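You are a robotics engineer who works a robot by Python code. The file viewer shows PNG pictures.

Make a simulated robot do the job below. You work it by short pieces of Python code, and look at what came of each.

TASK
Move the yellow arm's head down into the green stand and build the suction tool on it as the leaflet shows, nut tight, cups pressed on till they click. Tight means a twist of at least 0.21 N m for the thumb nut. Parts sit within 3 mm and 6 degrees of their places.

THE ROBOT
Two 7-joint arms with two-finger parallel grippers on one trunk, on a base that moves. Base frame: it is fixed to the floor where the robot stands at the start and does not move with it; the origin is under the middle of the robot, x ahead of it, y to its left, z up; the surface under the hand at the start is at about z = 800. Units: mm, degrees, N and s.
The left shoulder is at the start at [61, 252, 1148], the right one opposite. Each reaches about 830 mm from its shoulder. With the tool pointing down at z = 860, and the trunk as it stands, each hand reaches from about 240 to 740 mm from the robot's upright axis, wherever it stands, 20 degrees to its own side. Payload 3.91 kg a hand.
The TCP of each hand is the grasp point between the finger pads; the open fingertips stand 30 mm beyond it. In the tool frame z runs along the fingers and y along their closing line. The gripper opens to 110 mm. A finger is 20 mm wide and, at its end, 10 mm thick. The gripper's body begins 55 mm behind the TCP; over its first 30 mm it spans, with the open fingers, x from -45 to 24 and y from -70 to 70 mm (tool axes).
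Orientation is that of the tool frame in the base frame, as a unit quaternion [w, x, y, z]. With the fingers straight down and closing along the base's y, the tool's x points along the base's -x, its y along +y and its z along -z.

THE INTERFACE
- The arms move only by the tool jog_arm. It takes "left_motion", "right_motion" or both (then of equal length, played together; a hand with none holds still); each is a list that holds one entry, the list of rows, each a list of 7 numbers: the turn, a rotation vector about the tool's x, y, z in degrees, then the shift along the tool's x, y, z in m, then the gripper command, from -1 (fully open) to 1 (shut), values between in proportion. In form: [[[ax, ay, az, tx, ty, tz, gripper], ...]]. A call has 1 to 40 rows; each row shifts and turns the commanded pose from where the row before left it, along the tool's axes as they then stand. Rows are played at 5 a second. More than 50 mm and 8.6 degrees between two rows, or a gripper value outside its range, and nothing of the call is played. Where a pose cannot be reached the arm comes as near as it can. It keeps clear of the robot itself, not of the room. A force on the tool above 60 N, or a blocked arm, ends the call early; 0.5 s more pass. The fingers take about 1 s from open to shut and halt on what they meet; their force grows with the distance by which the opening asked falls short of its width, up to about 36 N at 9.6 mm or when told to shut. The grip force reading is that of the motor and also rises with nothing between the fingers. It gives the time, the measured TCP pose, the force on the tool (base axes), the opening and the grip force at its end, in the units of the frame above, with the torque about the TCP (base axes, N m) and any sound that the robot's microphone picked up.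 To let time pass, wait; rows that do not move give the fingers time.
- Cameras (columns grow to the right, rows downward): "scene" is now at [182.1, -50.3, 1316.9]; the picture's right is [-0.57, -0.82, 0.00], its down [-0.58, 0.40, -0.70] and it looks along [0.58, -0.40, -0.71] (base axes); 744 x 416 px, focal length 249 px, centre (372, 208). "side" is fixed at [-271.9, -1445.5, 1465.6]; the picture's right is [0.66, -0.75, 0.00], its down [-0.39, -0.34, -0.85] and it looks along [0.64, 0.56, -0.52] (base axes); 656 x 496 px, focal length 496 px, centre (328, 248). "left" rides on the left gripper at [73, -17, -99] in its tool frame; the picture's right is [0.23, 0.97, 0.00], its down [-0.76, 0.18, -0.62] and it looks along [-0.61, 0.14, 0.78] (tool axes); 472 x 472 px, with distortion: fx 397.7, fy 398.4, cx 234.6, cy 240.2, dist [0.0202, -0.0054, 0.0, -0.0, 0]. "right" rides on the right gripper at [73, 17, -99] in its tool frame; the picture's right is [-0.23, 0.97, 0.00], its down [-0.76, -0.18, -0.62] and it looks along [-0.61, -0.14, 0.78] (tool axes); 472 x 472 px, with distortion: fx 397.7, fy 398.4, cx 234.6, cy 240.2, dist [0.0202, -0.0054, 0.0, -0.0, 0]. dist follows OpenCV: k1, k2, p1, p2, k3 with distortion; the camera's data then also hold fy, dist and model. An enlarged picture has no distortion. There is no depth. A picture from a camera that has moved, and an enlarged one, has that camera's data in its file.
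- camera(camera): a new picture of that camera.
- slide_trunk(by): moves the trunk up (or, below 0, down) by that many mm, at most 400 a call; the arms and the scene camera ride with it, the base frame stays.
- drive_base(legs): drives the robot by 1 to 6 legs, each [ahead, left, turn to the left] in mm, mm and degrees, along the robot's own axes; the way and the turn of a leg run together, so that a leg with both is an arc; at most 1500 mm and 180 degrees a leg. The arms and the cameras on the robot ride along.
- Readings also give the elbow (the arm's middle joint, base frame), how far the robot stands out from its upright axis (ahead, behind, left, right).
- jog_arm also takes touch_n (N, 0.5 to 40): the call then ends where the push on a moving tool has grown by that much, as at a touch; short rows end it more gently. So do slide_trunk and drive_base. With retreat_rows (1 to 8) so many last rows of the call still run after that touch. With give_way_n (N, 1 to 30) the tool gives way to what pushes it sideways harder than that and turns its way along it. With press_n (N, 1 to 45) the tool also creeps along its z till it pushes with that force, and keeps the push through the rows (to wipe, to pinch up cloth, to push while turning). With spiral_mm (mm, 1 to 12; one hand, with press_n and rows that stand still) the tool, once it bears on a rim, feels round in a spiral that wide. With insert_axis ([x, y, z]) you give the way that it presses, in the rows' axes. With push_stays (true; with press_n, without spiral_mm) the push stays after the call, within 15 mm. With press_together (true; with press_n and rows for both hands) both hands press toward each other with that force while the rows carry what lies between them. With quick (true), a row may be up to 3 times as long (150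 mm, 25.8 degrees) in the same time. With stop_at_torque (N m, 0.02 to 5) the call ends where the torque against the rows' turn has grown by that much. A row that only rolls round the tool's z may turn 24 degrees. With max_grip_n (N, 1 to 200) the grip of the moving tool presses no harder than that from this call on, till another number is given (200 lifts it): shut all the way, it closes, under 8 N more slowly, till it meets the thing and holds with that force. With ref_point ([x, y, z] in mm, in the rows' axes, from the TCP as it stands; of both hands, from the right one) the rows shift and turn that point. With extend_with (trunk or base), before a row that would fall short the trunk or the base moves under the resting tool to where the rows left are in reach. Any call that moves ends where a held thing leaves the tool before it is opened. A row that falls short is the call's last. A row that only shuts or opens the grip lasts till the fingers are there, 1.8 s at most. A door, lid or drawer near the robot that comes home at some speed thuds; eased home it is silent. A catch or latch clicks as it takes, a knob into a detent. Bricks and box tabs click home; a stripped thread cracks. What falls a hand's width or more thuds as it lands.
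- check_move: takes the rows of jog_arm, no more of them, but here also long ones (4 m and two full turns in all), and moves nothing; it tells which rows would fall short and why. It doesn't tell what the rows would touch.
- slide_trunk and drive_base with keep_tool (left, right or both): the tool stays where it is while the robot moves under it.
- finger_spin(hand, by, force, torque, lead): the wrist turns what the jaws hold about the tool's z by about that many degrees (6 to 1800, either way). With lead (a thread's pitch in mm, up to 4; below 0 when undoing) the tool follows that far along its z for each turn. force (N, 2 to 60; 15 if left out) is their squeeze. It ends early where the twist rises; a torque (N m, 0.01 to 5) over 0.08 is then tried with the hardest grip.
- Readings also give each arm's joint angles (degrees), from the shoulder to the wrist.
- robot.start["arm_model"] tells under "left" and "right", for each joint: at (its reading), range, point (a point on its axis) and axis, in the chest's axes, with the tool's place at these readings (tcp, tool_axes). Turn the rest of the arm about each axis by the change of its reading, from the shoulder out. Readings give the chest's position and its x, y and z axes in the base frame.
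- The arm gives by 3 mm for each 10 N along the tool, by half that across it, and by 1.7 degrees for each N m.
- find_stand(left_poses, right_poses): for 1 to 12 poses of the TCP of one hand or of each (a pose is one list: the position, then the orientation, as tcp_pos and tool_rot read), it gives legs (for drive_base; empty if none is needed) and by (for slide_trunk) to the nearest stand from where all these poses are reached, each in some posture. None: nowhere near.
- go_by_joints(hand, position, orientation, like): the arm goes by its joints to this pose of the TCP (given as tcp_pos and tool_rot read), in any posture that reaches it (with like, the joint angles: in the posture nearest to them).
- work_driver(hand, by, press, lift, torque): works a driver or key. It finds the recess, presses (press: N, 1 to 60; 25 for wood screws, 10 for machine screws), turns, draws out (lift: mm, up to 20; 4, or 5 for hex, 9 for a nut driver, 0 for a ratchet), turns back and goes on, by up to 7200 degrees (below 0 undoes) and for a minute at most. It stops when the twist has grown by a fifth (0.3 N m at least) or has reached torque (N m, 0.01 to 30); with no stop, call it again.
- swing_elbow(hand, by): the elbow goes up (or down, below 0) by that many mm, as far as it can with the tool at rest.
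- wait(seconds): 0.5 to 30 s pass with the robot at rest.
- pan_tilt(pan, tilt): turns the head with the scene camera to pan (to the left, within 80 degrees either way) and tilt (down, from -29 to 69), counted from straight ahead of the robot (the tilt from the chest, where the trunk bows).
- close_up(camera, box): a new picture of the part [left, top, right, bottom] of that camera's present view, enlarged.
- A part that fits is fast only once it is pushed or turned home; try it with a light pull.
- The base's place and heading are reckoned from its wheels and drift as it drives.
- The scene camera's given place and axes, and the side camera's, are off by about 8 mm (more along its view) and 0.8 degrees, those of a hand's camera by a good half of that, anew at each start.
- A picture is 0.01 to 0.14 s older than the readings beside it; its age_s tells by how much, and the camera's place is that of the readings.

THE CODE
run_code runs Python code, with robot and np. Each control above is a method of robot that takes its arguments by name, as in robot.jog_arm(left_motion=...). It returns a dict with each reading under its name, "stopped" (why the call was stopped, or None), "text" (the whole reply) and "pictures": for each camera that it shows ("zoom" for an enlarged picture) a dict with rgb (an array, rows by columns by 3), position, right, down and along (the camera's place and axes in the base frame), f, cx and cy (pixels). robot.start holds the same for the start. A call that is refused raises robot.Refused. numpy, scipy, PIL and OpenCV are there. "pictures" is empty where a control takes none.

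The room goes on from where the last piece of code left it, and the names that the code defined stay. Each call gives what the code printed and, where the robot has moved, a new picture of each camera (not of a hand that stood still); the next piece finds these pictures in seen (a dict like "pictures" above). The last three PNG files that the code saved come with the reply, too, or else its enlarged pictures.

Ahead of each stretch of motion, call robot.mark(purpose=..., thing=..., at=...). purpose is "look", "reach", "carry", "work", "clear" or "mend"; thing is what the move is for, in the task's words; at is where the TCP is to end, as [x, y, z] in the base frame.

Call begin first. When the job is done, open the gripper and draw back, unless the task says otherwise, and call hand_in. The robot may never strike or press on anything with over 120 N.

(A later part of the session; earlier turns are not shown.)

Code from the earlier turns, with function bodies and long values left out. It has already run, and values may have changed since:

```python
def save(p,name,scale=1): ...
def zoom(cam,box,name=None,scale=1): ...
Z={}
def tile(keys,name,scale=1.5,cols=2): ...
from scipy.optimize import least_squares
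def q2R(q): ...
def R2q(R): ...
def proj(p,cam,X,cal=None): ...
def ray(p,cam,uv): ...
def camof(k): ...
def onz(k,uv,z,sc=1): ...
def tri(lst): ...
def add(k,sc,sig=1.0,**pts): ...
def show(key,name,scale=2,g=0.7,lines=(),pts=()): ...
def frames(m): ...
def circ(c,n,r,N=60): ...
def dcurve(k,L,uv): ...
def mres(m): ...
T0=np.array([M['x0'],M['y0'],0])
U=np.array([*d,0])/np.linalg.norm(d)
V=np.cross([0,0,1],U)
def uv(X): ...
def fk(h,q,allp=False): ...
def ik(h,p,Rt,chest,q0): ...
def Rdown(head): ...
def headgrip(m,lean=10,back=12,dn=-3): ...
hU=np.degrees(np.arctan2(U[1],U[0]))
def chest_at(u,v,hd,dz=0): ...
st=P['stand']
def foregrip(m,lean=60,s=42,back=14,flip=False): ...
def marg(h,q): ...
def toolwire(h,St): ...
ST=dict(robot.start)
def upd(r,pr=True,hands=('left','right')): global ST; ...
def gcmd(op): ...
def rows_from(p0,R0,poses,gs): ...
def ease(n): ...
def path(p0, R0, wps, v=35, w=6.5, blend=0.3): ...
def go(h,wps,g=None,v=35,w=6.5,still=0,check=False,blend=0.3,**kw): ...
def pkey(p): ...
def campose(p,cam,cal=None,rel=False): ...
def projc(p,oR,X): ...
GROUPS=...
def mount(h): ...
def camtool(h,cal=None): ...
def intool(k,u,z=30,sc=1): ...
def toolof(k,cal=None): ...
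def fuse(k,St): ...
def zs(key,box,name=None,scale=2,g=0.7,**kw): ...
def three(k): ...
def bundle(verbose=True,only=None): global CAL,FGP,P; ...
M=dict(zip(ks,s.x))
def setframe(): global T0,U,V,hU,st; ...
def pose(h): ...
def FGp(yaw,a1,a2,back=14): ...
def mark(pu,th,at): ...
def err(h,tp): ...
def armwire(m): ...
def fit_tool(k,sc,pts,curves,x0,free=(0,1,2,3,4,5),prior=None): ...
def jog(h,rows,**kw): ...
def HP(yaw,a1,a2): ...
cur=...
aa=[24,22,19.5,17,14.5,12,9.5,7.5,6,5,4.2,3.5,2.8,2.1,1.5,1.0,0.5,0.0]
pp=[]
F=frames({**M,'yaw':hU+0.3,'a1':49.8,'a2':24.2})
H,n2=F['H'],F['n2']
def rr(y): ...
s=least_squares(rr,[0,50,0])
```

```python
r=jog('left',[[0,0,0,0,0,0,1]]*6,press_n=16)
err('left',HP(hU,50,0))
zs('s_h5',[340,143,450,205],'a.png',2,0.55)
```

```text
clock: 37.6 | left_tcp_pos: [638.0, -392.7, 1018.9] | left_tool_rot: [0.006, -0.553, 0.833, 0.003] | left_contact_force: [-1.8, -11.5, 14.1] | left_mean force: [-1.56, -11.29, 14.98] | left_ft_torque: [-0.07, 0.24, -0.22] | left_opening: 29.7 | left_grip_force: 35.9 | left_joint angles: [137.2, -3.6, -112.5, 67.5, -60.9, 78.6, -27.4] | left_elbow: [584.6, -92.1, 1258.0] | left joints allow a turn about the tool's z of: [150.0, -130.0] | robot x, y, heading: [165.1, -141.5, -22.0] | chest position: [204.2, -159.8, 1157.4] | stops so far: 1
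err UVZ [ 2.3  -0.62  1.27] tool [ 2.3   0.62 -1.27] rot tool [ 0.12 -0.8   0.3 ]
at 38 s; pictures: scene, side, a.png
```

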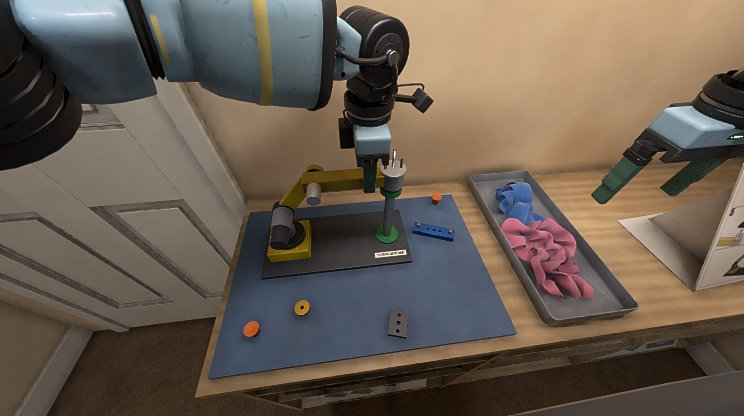

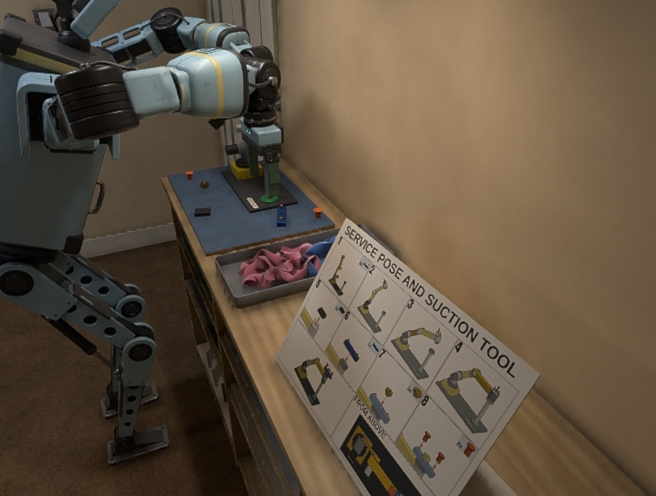

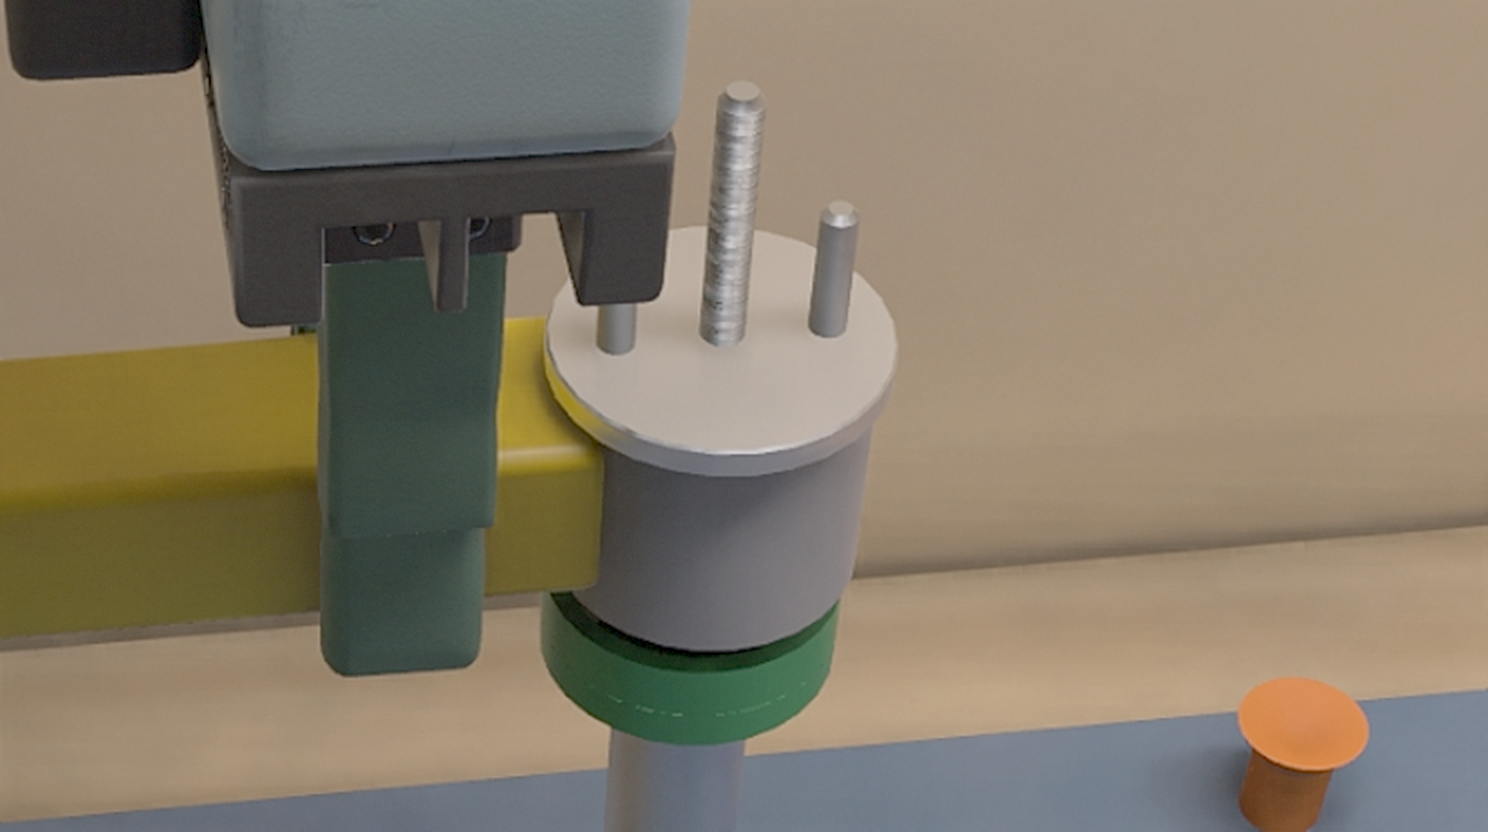

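```python
def W(u,v,z): return T0+u*U+v*V+np.array([0,0,z])
park=W(-25,-160,990)
mark('clear','the yellow arm',park)
jog('left',[[0,0,0,0.001,0,0,gcmd(54)]]+[[0,0,0,0,0,0,gcmd(54)]])
p,R=pose('left')
go('left',[(p+[0,0,62]-6*U,R),(W(60,-120,1070),Rdown(222)),(park,Rdown(205))],v=30)
for n in['spM','barM','nut','cup1','cup2']: print(n,uv(P[n]))
d=P['spN']-P['spF'];hsp=np.degrees(np.arctan2(d[1],d[0]));print(hsp)
pre=P['spM']*[1,1,0]+[0,0,905]
go('right',[(W(330,-185,1000),Rdown(148)),(pre,Rdown(hsp))],check=True)
```

```text
clock: 38.4 | left_tcp_pos: [640.2, -390.0, 1009.6] | left_tool_rot: [0.011, -0.556, 0.831, 0.005] | left_contact_force: [-0.4, 0.6, -1.2] | left_ft_torque: [-0.02, -0.01, 0.02] | left_opening: 53.7 | left_grip_force: 0.1 | left_joint angles: [136.7, -3.7, -113.2, 67.9, -61.5, 78.1, -26.6] | left_elbow: [589.4, -88.4, 1254.9] | left joints allow a turn about the tool's z of: [150.0, -130.0] | robot x, y, heading: [165.1, -141.4, -21.9] | chest position: [205.5, -158.2, 1156.1] | stops so far: 1
clock: 41.3 | left_tcp_pos: [565.6, -143.9, 992.0] | left_tool_rot: [-0.003, -0.217, 0.976, -0.001] | left_contact_force: [-0.2, 0.3, 0.3] | left_ft_torque: [0.0, 0.01, -0.01] | left_opening: 53.7 | left_grip_force: 0.1 | left_joint angles: [143.6, 38.8, -113.7, 129.3, -76.0, 72.3, -49.2] | left_elbow: [621.0, 151.0, 1264.8] | left joints allow a turn about the tool's z of: [120.0, -230.0] | robot x, y, heading: [165.1, -141.5, -22.0] | chest position: [205.8, -158.3, 1155.9] | stops so far: 1
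spM [ 204.7  -196.78  823.43]
barM [329.68  -3.79 827.54]
nut [  30.3  -148.14  829.16]
cup1 [ -54.18 -176.81  836.69]
cup2 [364.26  91.86 836.57]
140.54079481435474
12 right hand would fall short: row 12 (row 12: joint 1, 2 at its end (1 is at the shoulder); short by 23.0 mm and 1.0 degrees; another posture of the arm reaches the last pose; with extend_with the robot looks for a place from which the rows are in reach)
at 41 s; pictures: scene, left, side
```

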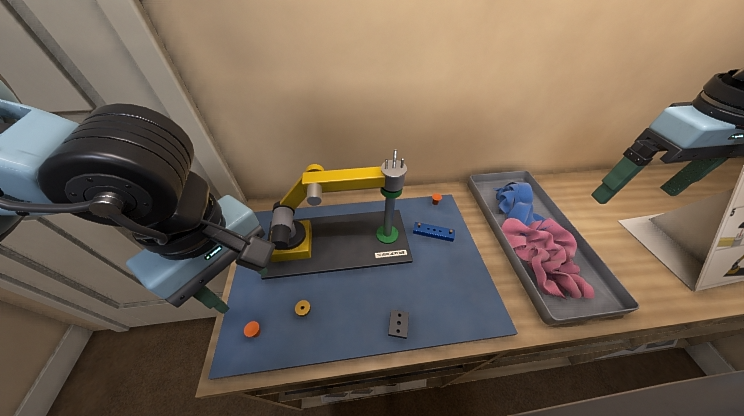

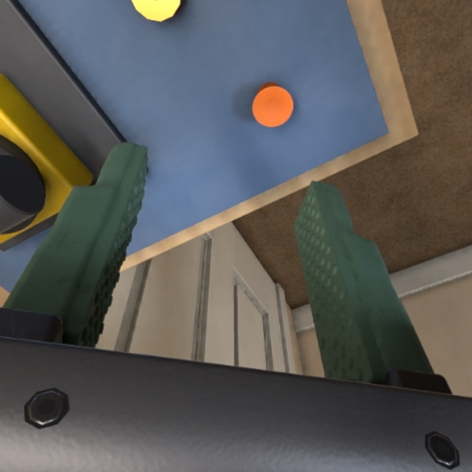

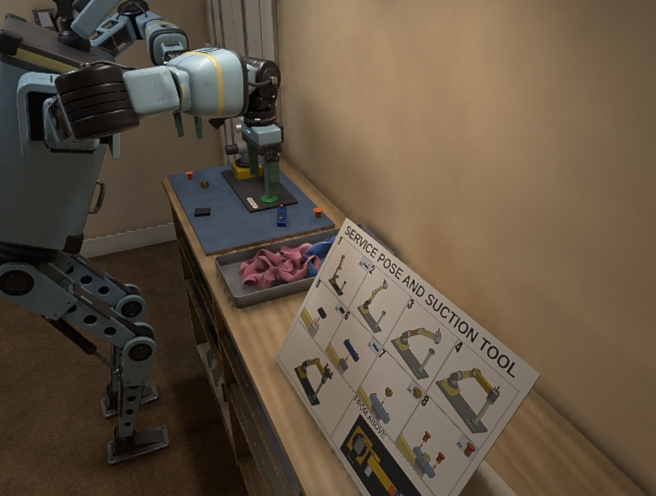

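```python
def chest(): return np.array(ST['chest position']),np.array(ST['chest axes']).T
ch=chest();qs=np.array(ST['right_joint angles'])
for tgt in [P['spM']*[1,1,0]+[0,0,930]]:
    q,e=ik('right',tgt,Rdown(hsp),ch,np.array([103,31,-102,131,70,-84,119.]));print(q,e)
    for t in np.linspace(0,1,9):
        a,B,pts=fk('right',qs+(q-qs)*t,True);print(uv(ch[0]+ch[1]@a),(ch[1]@B)[:,2],uv(ch[0]+ch[1]@pts[3]),uv(ch[0]+ch[1]@pts[5]))
zs('s_h6',[340,143,450,205],'a.png',2,0.55)
zs('s_p3',[235,140,525,345],'b.png',2,pts=[P[n] for n in['plFL','plFR','plBR','spM','nut','cup1','cup2','barM','matFR','matBR']])
```

```text
[118.87  29.17 -98.58 130.97  87.45 -82.89 119.36] 0.004879206790578422
[ 563.32 -124.49 1064.3 ] [ 0.  0. -1.] [ 682.75 -409.04 1266.59] [ 563.6  -124.53 1254.3 ]
[ 571.5  -143.92 1022.24] [ 0.05  0.11 -0.99] [ 702.28 -434.41 1211.78] [ 595.38 -144.82 1210.73]
[ 542.22 -148.83  978.9 ] [ 0.1   0.24 -0.97] [ 708.5  -433.61 1151.91] [ 591.1  -148.31 1162.51]
[ 483.15 -143.4   947.33] [ 0.11  0.35 -0.93] [ 701.2  -407.05 1098.64] [ 552.73 -137.6  1124.04]
[ 406.76 -137.85  933.27] [ 0.09  0.42 -0.9 ] [ 681.07 -359.98 1062.28] [ 487.72 -123.07 1104.52]
[ 327.94 -141.75  933.23] [ 0.04  0.44 -0.9 ] [ 649.57 -301.33 1049.86] [ 407.58 -117.49 1104.03]
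[ 261.15 -157.98  937.67] [-0.01  0.37 -0.93] [ 608.75 -241.85 1063.93] [ 325.66 -129.45 1114.09]
[ 217.88 -180.44  937.37] [-0.03  0.22 -0.97] [ 560.98 -192.04 1102.42] [ 254.72 -158.88 1122.52]
[ 204.69 -196.8   929.99] [-0.  0. -1.] [ 508.67 -160.26 1159.41] [ 204.69 -196.81 1119.99]
at 41 s; pictures: a.png, b.png
```

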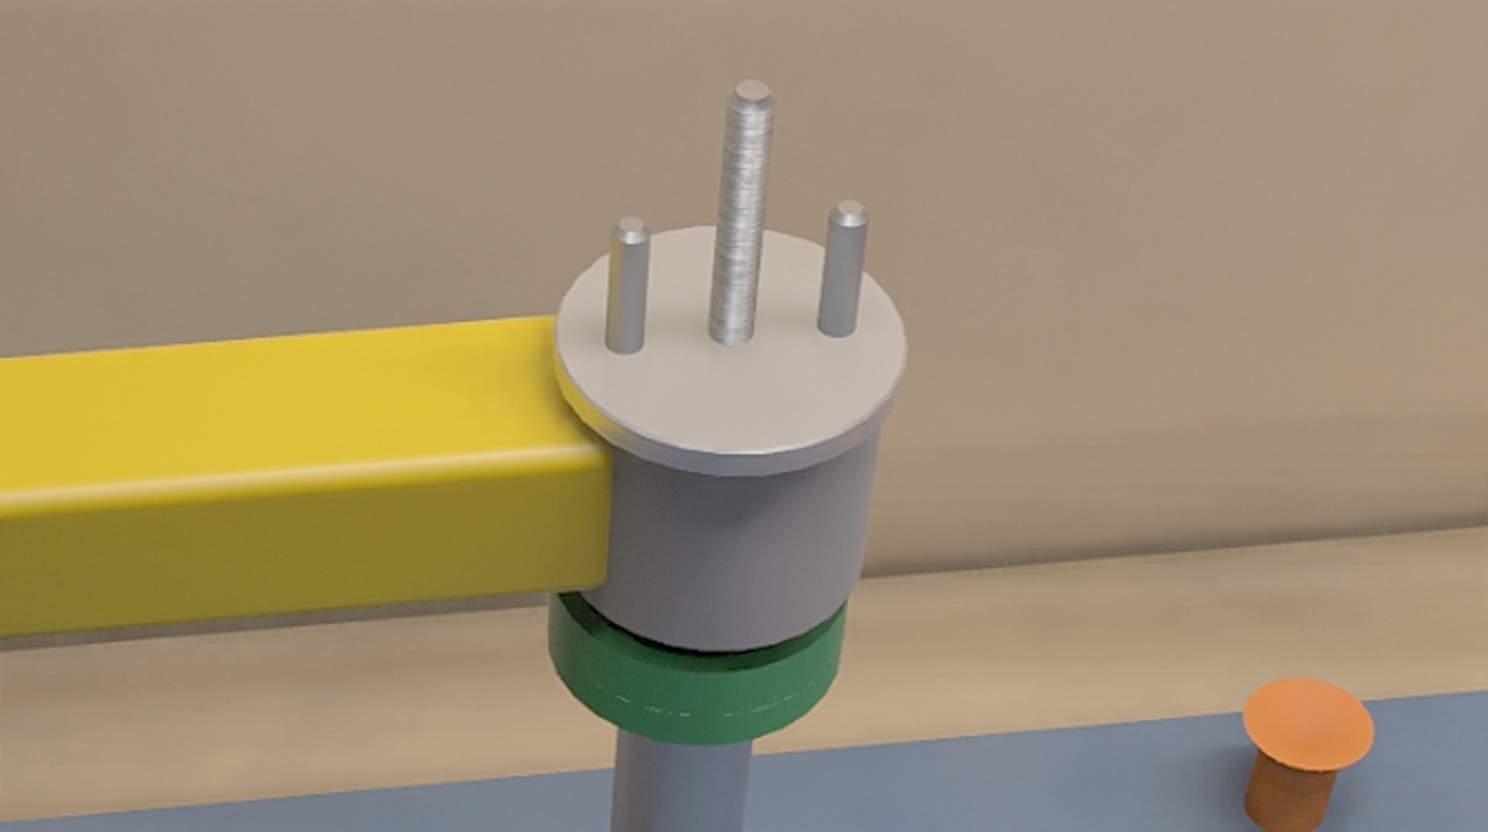

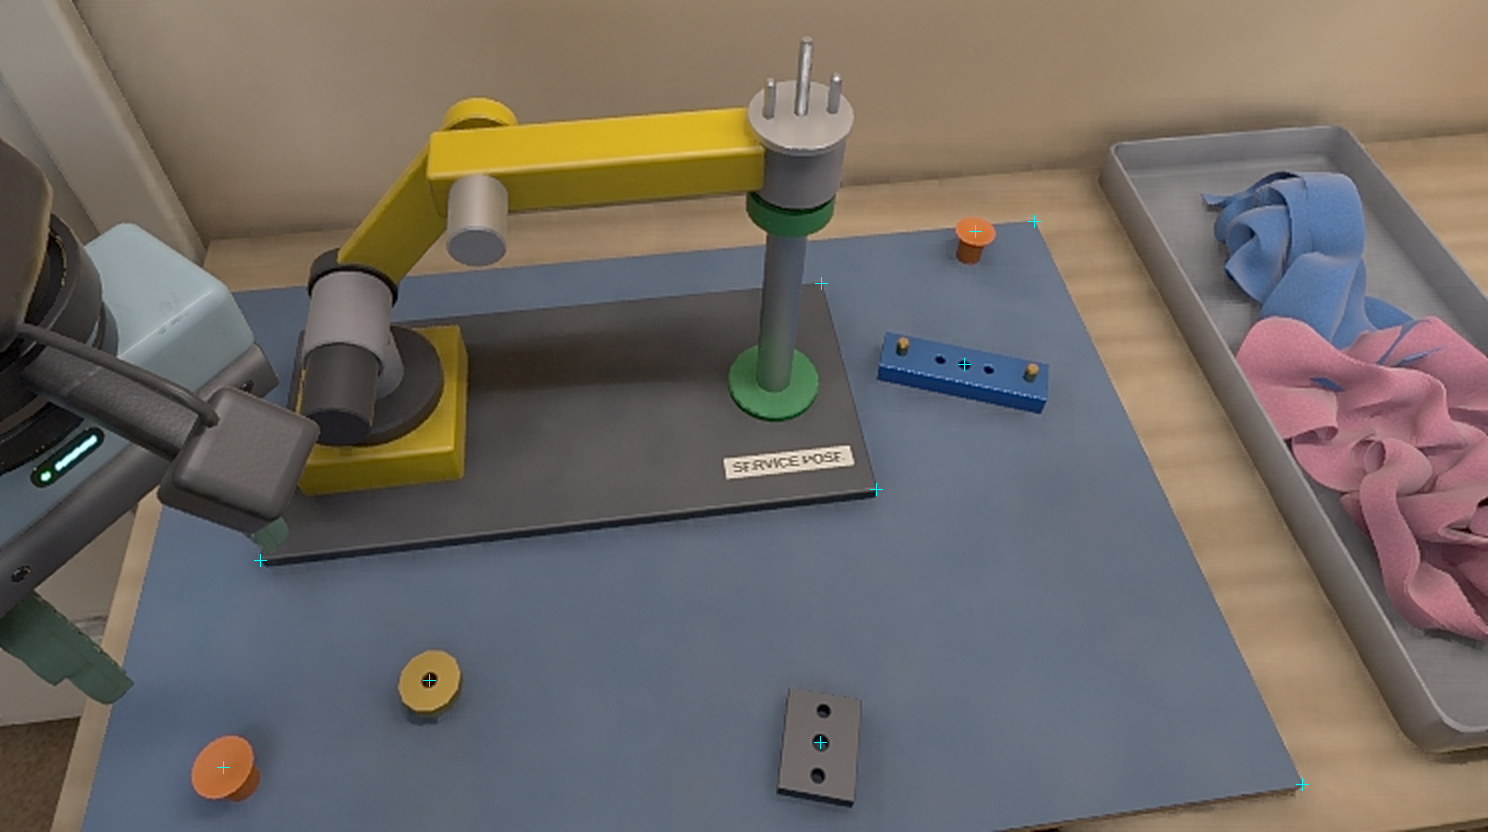

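```python
tgt=W(210,-205,950);q,e=ik('right',tgt,Rdown(hsp),ch,np.array([112,31,-98,131,80,-84,119.]))
mark('reach','the black spacer',P['spM']*[1,1,0]+[0,0,843])
upd(robot.go_by_joints(hand='right',position=[float(x) for x in tgt],orientation=[float(x) for x in R2q(Rdown(hsp))],like=[float(x) for x in q]),hands=('right',))
err('right',(tgt,Rdown(hsp)))
def around(key,X,half,name=None,scale=2,g=0.7,**kw):
    c=camof(key);p=robot.camera(camera=c)['pictures'][c];u=proj(p,c,X);Hh,Ww=p['rgb'].shape[:2];hx=half*Ww/Hh
    u=np.clip(u,[hx,half],[Ww-hx,Hh-half]);zs(key,[u[0]-hx,u[1]-half,u[0]+hx,u[1]+half],name,scale,g,**kw)
around('r_sp1',P['spM'],70,'a.png',2,pts=[P[n] for n in['spM','spN','spF']]);three('r_sp1')
around('d_h1',st+[0,0,40],32,'b.png',1.6)
```

```text
clock: 46.0 | right_tcp_pos: [434.5, -346.3, 950.1] | right_tool_rot: [-0.001, 0.338, 0.941, -0.001] | right_contact_force: [1.0, -0.1, 0.3] | right_ft_torque: [0.03, 0.01, -0.02] | right_opening: 110.0 | right_grip_force: 0.0 | right_joint angles: [119.3, 30.2, -95.8, 133.1, 89.9, -85.0, 120.3] | right_elbow: [357.6, -641.6, 1164.4] | robot x, y, heading: [165.1, -141.5, -22.0] | chest position: [205.5, -158.7, 1159.9] | stops so far: 1
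err UVZ [ 0.57 -0.15  0.1 ] tool [-0.02 -0.59 -0.1 ] rot tool [0.17 0.04 0.03]
r_sp1 tcp [ 434.5 -346.3  950.1] cam-tcp [-1.57 -0.36  0.  ] fk-tcp [-0.93  0.25  0.79] fit-tcp [-0.77 -0.2   0.02]
at 46 s; pictures: scene, right, side, a.png, b.png
```

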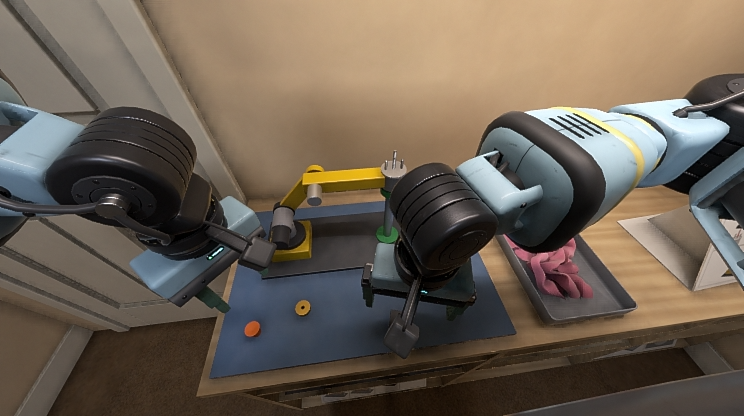

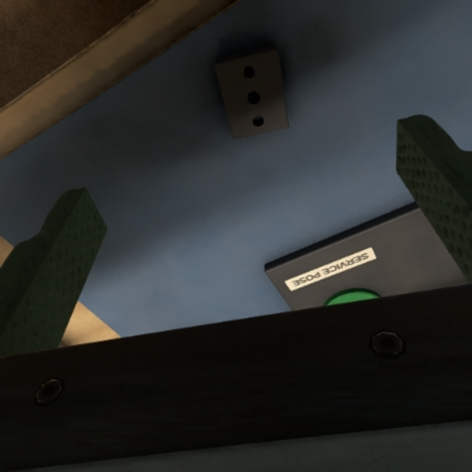

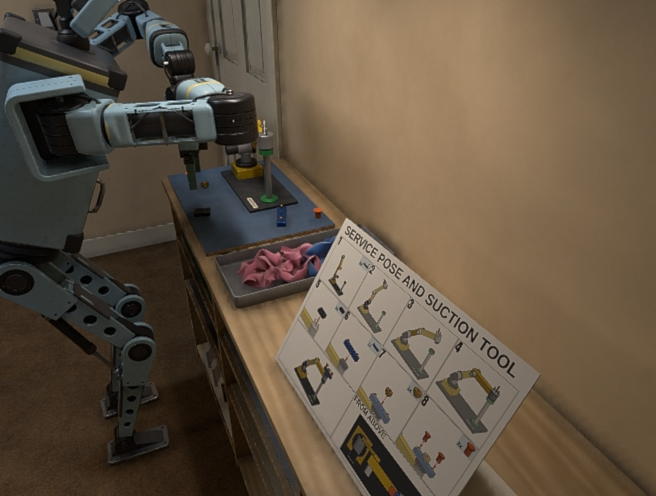

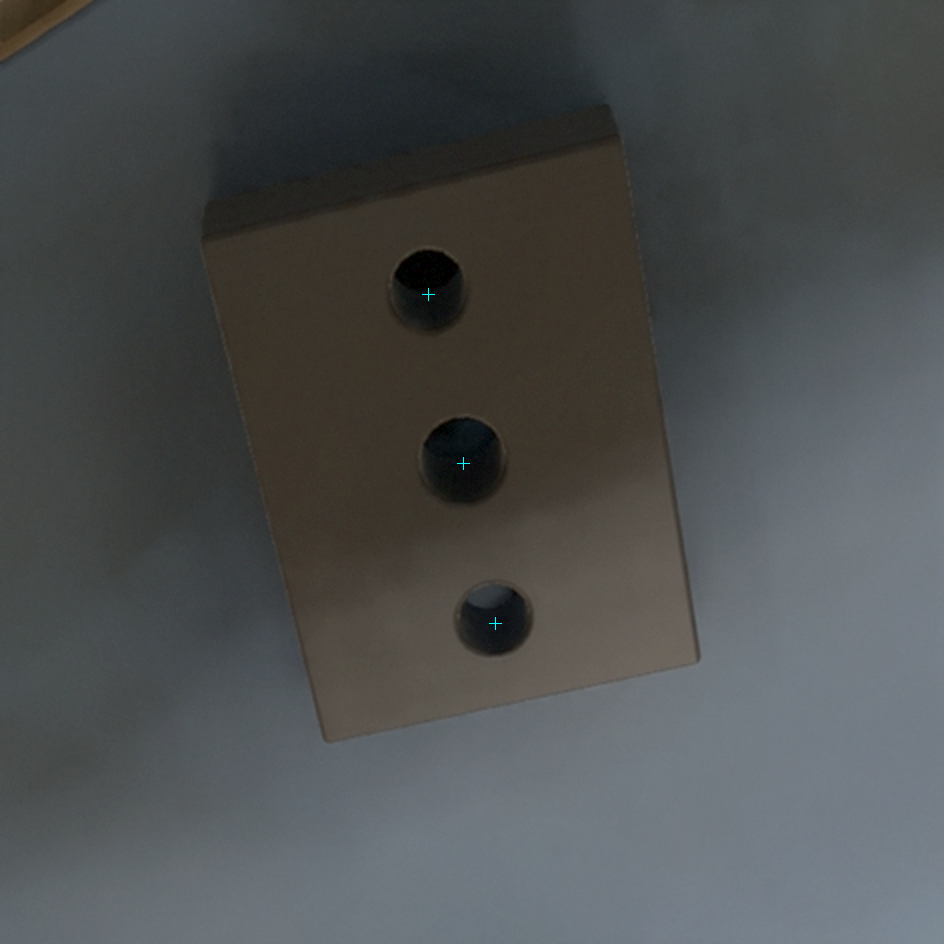

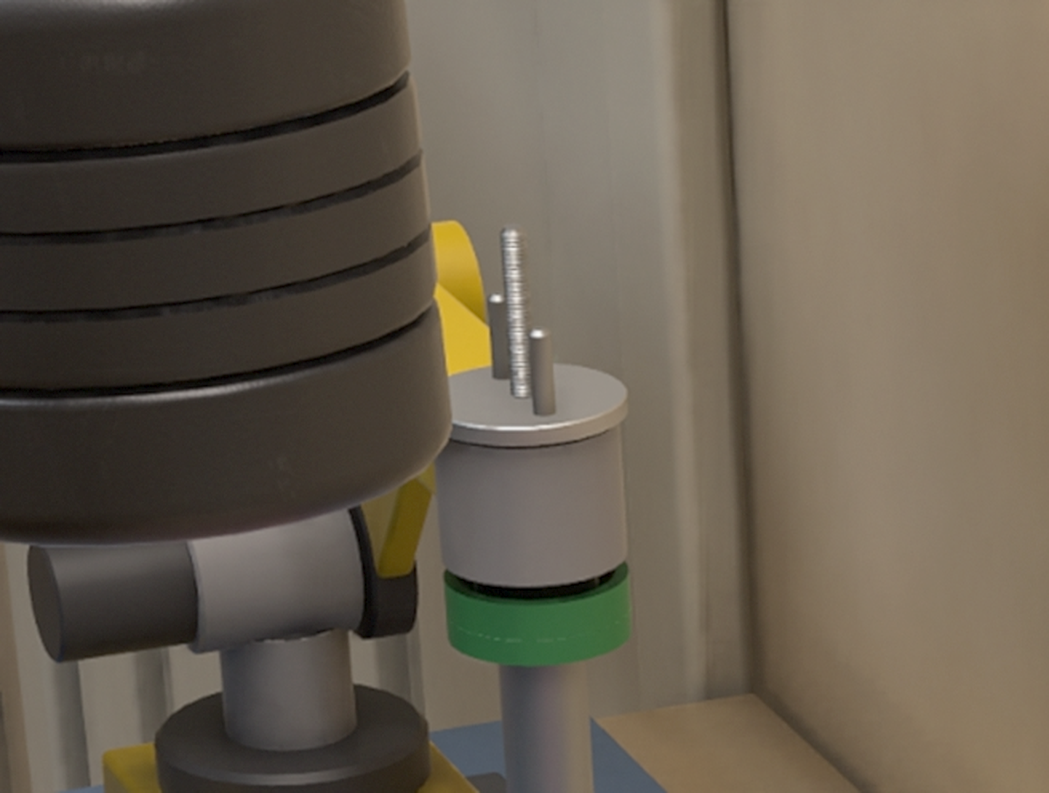

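```python
add('r_sp1',2,2.0,spN=(428,290),spM=(462.5,459.5),spF=(494,618.5))
add('s_h6',2,1.5,S=(752,90),A=(849,207),B=(631,224))
add('s_p3',2,spM=(821,743),nut=(429.5,680),barM=(964.5,364.5),cup2=(975.5,232))
add('d_h1',1.6,1.5,S=(511.5,231),A=(540,332),B=(497,297))
add('l_a3',2.5,spF=(1055,388),spM=(1085,407.5),spN=(1115,426.5),plBR=(343,48))
GROUPS.append(['A','B'])
bundle(only=['S','A','B','spM','matFR','stand','barM'])
for n in 'SAB': print(n,uv(P[n]))
cs=[onz('r_sp1',u,P['spM'][2],2) for u in[(201,240),(621,135),(701,661),(326,743)]];print([np.linalg.norm(cs[i]-cs[i-1]) for i in range(4)],np.mean(cs,0))
d=cs[0]+cs[1]-cs[2]-cs[3];hsp=np.degrees(np.arctan2(d[1],d[0]));print(hsp)
zmat=np.mean([P[n][2] for n in GROUPS[0]]);print(zmat)
gp=(P['spM']*[1,1,0]+[0,0,zmat+32.5],Rdown(hsp))
mark('reach','the black spacer',gp[0])
go('right',[(gp[0]+[0,0,45],gp[1]),gp],g=gcmd(48),v=16)
err('right',gp)
zs('r_sp2',[100,40,400,340],'a.png',2,0.6,pts=[P[n] for n in['spM','spN','spF']]);three('r_sp2')
around('d_sp',P['spM'],22,'b.png',1.6)
```

```text
cost 66.80444312043859 158 [ 9.69 29.36  0.52] drift [-3.69 -2.33  0.68]
scene [-2.02  3.68  9.5  -0.59  0.58 -0.02] [1.1  1.13 1.   0.1  0.11 0.08]
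side [ 5.42  1.41 -1.97  0.04 -0.17 -0.28] [2.7  2.07 3.5  0.07 0.1  0.07]
left [ 2.44 -3.84 10.59 -0.02  0.16  0.29] [0.25 0.47 0.71 0.09 0.09 0.06]
right [-1.71  0.29  2.18 -0.17  0.08  0.2 ] [0.57 0.6  0.7  0.17 0.19 0.09]
A [ 614.51 -445.22 1041.72] [0.78 0.73 0.96]
B [ 625.03 -419.34 1041.75] [0.78 0.7  0.97]
S [ 619.62 -432.17 1060.61] [0.8  0.72 0.95]
barM [ 574.07 -534.05  826.76] [0.71 0.81 1.27]
matFR [ 321.95 -525.68  810.08] [0.94 0.99 1.29]
spM [ 443.63 -344.21  822.63] [0.6  0.53 1.23]
stand [ 620.58 -431.61  981.37] [0.74 0.67 1.06]
[]
S [ 218.39   -0.6  1060.61]
A [ 232.4    -0.31 1041.72]
B [ 204.47   -0.52 1041.75]
[np.float64(43.704708487862675), np.float64(33.72756288816661), np.float64(43.7764150730099), np.float64(33.71817838387409)] [ 443.74 -344.25  822.63]
140.31290871709277
810.2622709034869
clock: 47.8 | right_tcp_pos: [444.3, -344.0, 842.3] | right_tool_rot: [-0.002, 0.337, 0.942, 0.002] | right_contact_force: [0.5, -0.4, -0.1] | right_ft_torque: [-0.04, 0.01, 0.0] | right_opening: 48.6 | right_grip_force: 0.1 | right_joint angles: [108.5, 28.1, -105.9, 126.8, 73.1, -78.3, 118.9] | right_elbow: [362.9, -634.5, 1101.2] | right joints allow a turn about the tool's z of: [70.0, -300.0] | robot x, y, heading: [165.1, -141.5, -22.0] | chest position: [207.1, -159.0, 1156.4] | stops so far: 1
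err UVZ [ 0.51  0.53 -0.65] tool [-0.66 -0.34  0.65] rot tool [-0.23  0.24 -0.24]
r_sp2 tcp [ 444.3 -344.   842.3] cam-tcp [-0.76 -1.77 -0.37] fk-tcp [ 1.75 -0.28 -0.42] fit-tcp [-0.33 -0.89 -0.16]
at 48 s; pictures: scene, right, side, a.png, b.png
```

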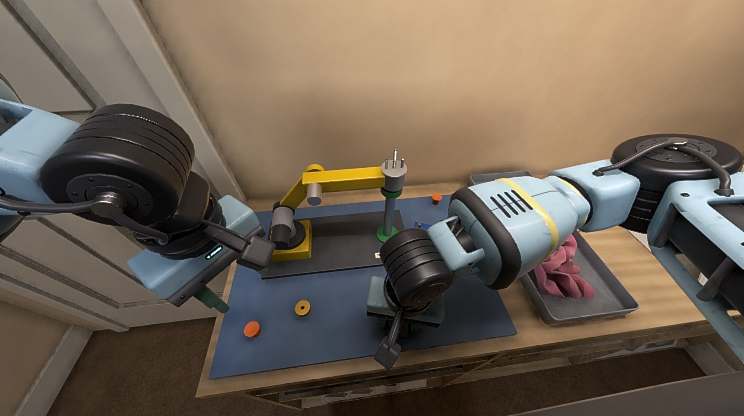

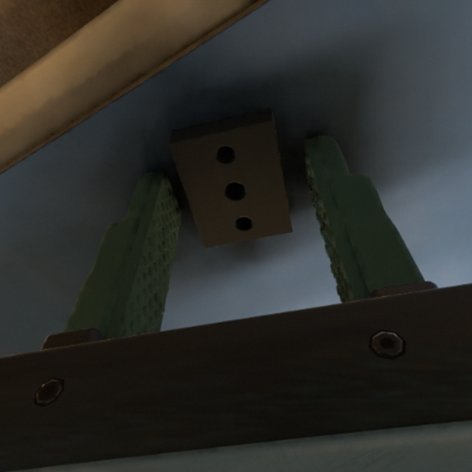

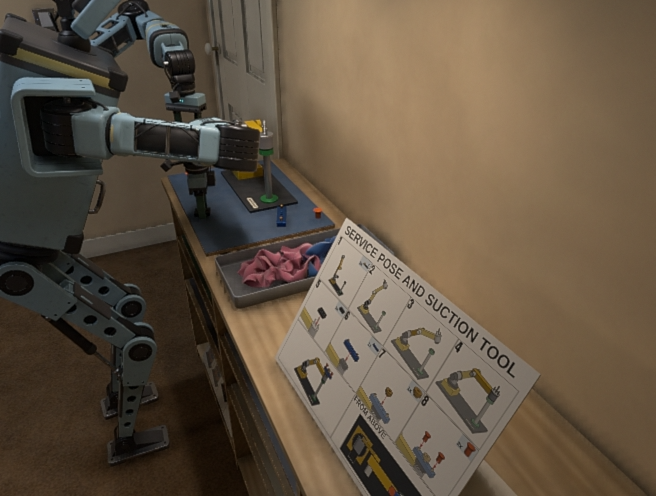

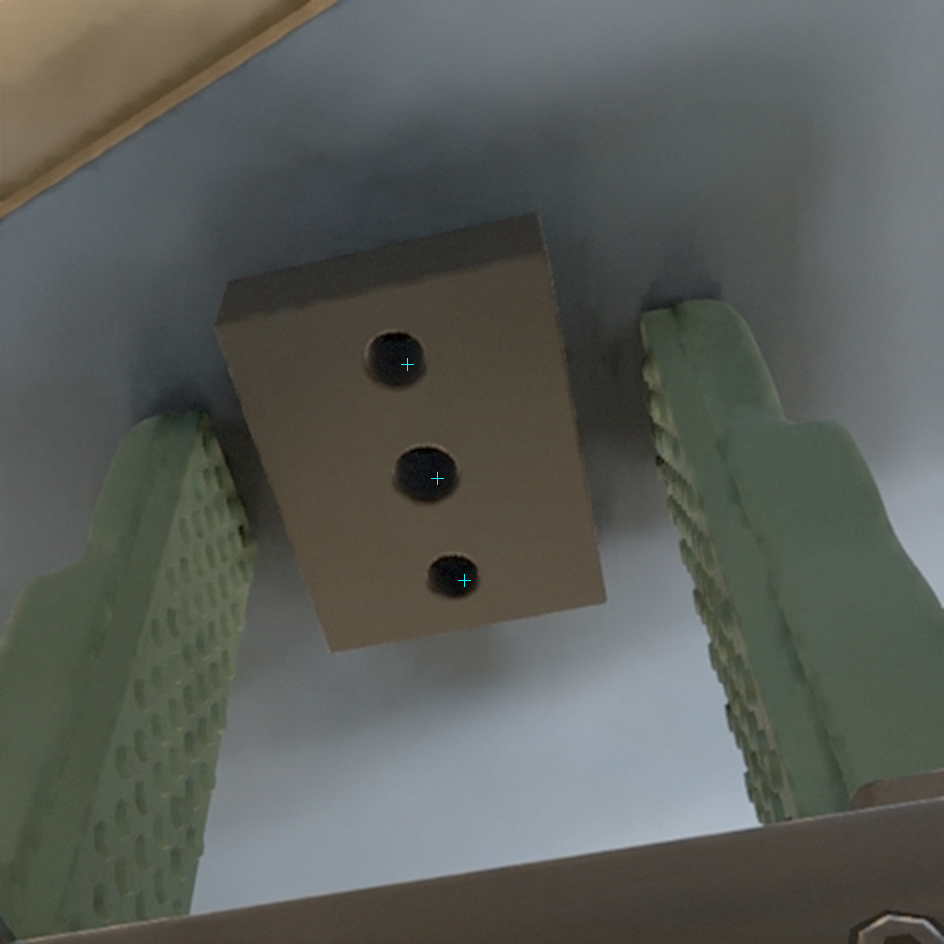

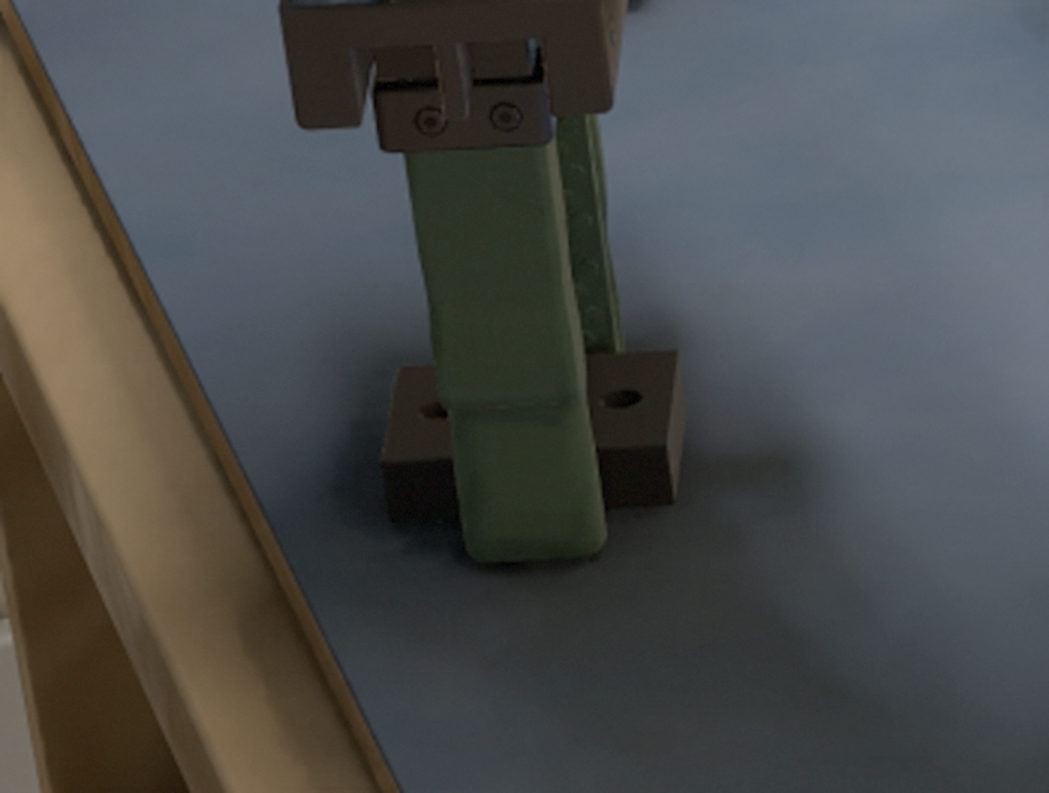

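```python
r=jog('right',[[0,0,0,0,-0.0008,0,gcmd(40)],[0,0,0,0,0,0,1]])
RU=Rdown(hU+0.1)
if 30<r['right_opening']<38:
    tp=(P['S']-22*U-8*V+[0,0,52],RU)
    mark('carry','the black spacer',P['S']+[0,0,-37+32])
    go('right',[(gp[0]+[0,0,50],gp[1]),(W(200,-120,1095),Rdown(215)),tp],v=28)
    err('right',tp)
    zs('r_sp3',[100,0,380,280],'a.png',2.5,0.6,pts=[P[n] for n in 'SAB']);three('r_sp3')
    around('s_sp3',P['S'],36,'b.png',2,pts=[P[n] for n in 'SAB'])
    around('d_sp3',P['S'],26,'c.png',1.6,pts=[P[n] for n in 'SAB'])
```

```text
clock: 48.8 | right_tcp_pos: [444.8, -343.9, 842.7] | right_tool_rot: [0.002, 0.338, 0.941, 0.002] | right_contact_force: [0.5, -0.1, 0.0] | right_ft_torque: [-0.03, -0.01, 0.0] | right_opening: 33.2 | right_grip_force: 35.7 | right_joint angles: [108.6, 28.1, -105.9, 127.1, 72.9, -78.6, 119.3] | right_elbow: [361.2, -635.9, 1103.5] | right joints allow a turn about the tool's z of: [70.0, -300.0] | robot x, y, heading: [165.1, -141.5, -22.0] | chest position: [207.1, -159.0, 1156.4] | stops so far: 1
clock: 53.4 | right_tcp_pos: [619.2, -409.2, 1111.7] | right_tool_rot: [-0.001, -0.554, 0.832, -0.002] | right_contact_force: [0.0, 0.0, 0.2] | right_ft_torque: [0.01, 0.02, 0.0] | right_opening: 33.2 | right_grip_force: 36.6 | right_joint angles: [130.0, 20.2, -83.8, 84.4, 102.3, -102.4, -22.9] | right_elbow: [384.5, -596.2, 1231.5] | right joints allow a turn about the tool's z of: [200.0, -150.0] | robot x, y, heading: [165.1, -141.5, -22.0] | chest position: [206.3, -159.3, 1155.3] | stops so far: 1
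err UVZ [ 1.22 -1.02 -1.69] tool [1.22 1.02 1.69] rot tool [0.1  0.24 0.29]
r_sp3 tcp [ 619.2 -409.2 1111.7] cam-tcp [ 0.11 -0.65 -1.57] fk-tcp [ 1.03 -0.22 -1.74] fit-tcp [ 0.06 -0.35 -0.8 ]
at 53 s; pictures: scene, right, side, a.png, b.png, c.png
```

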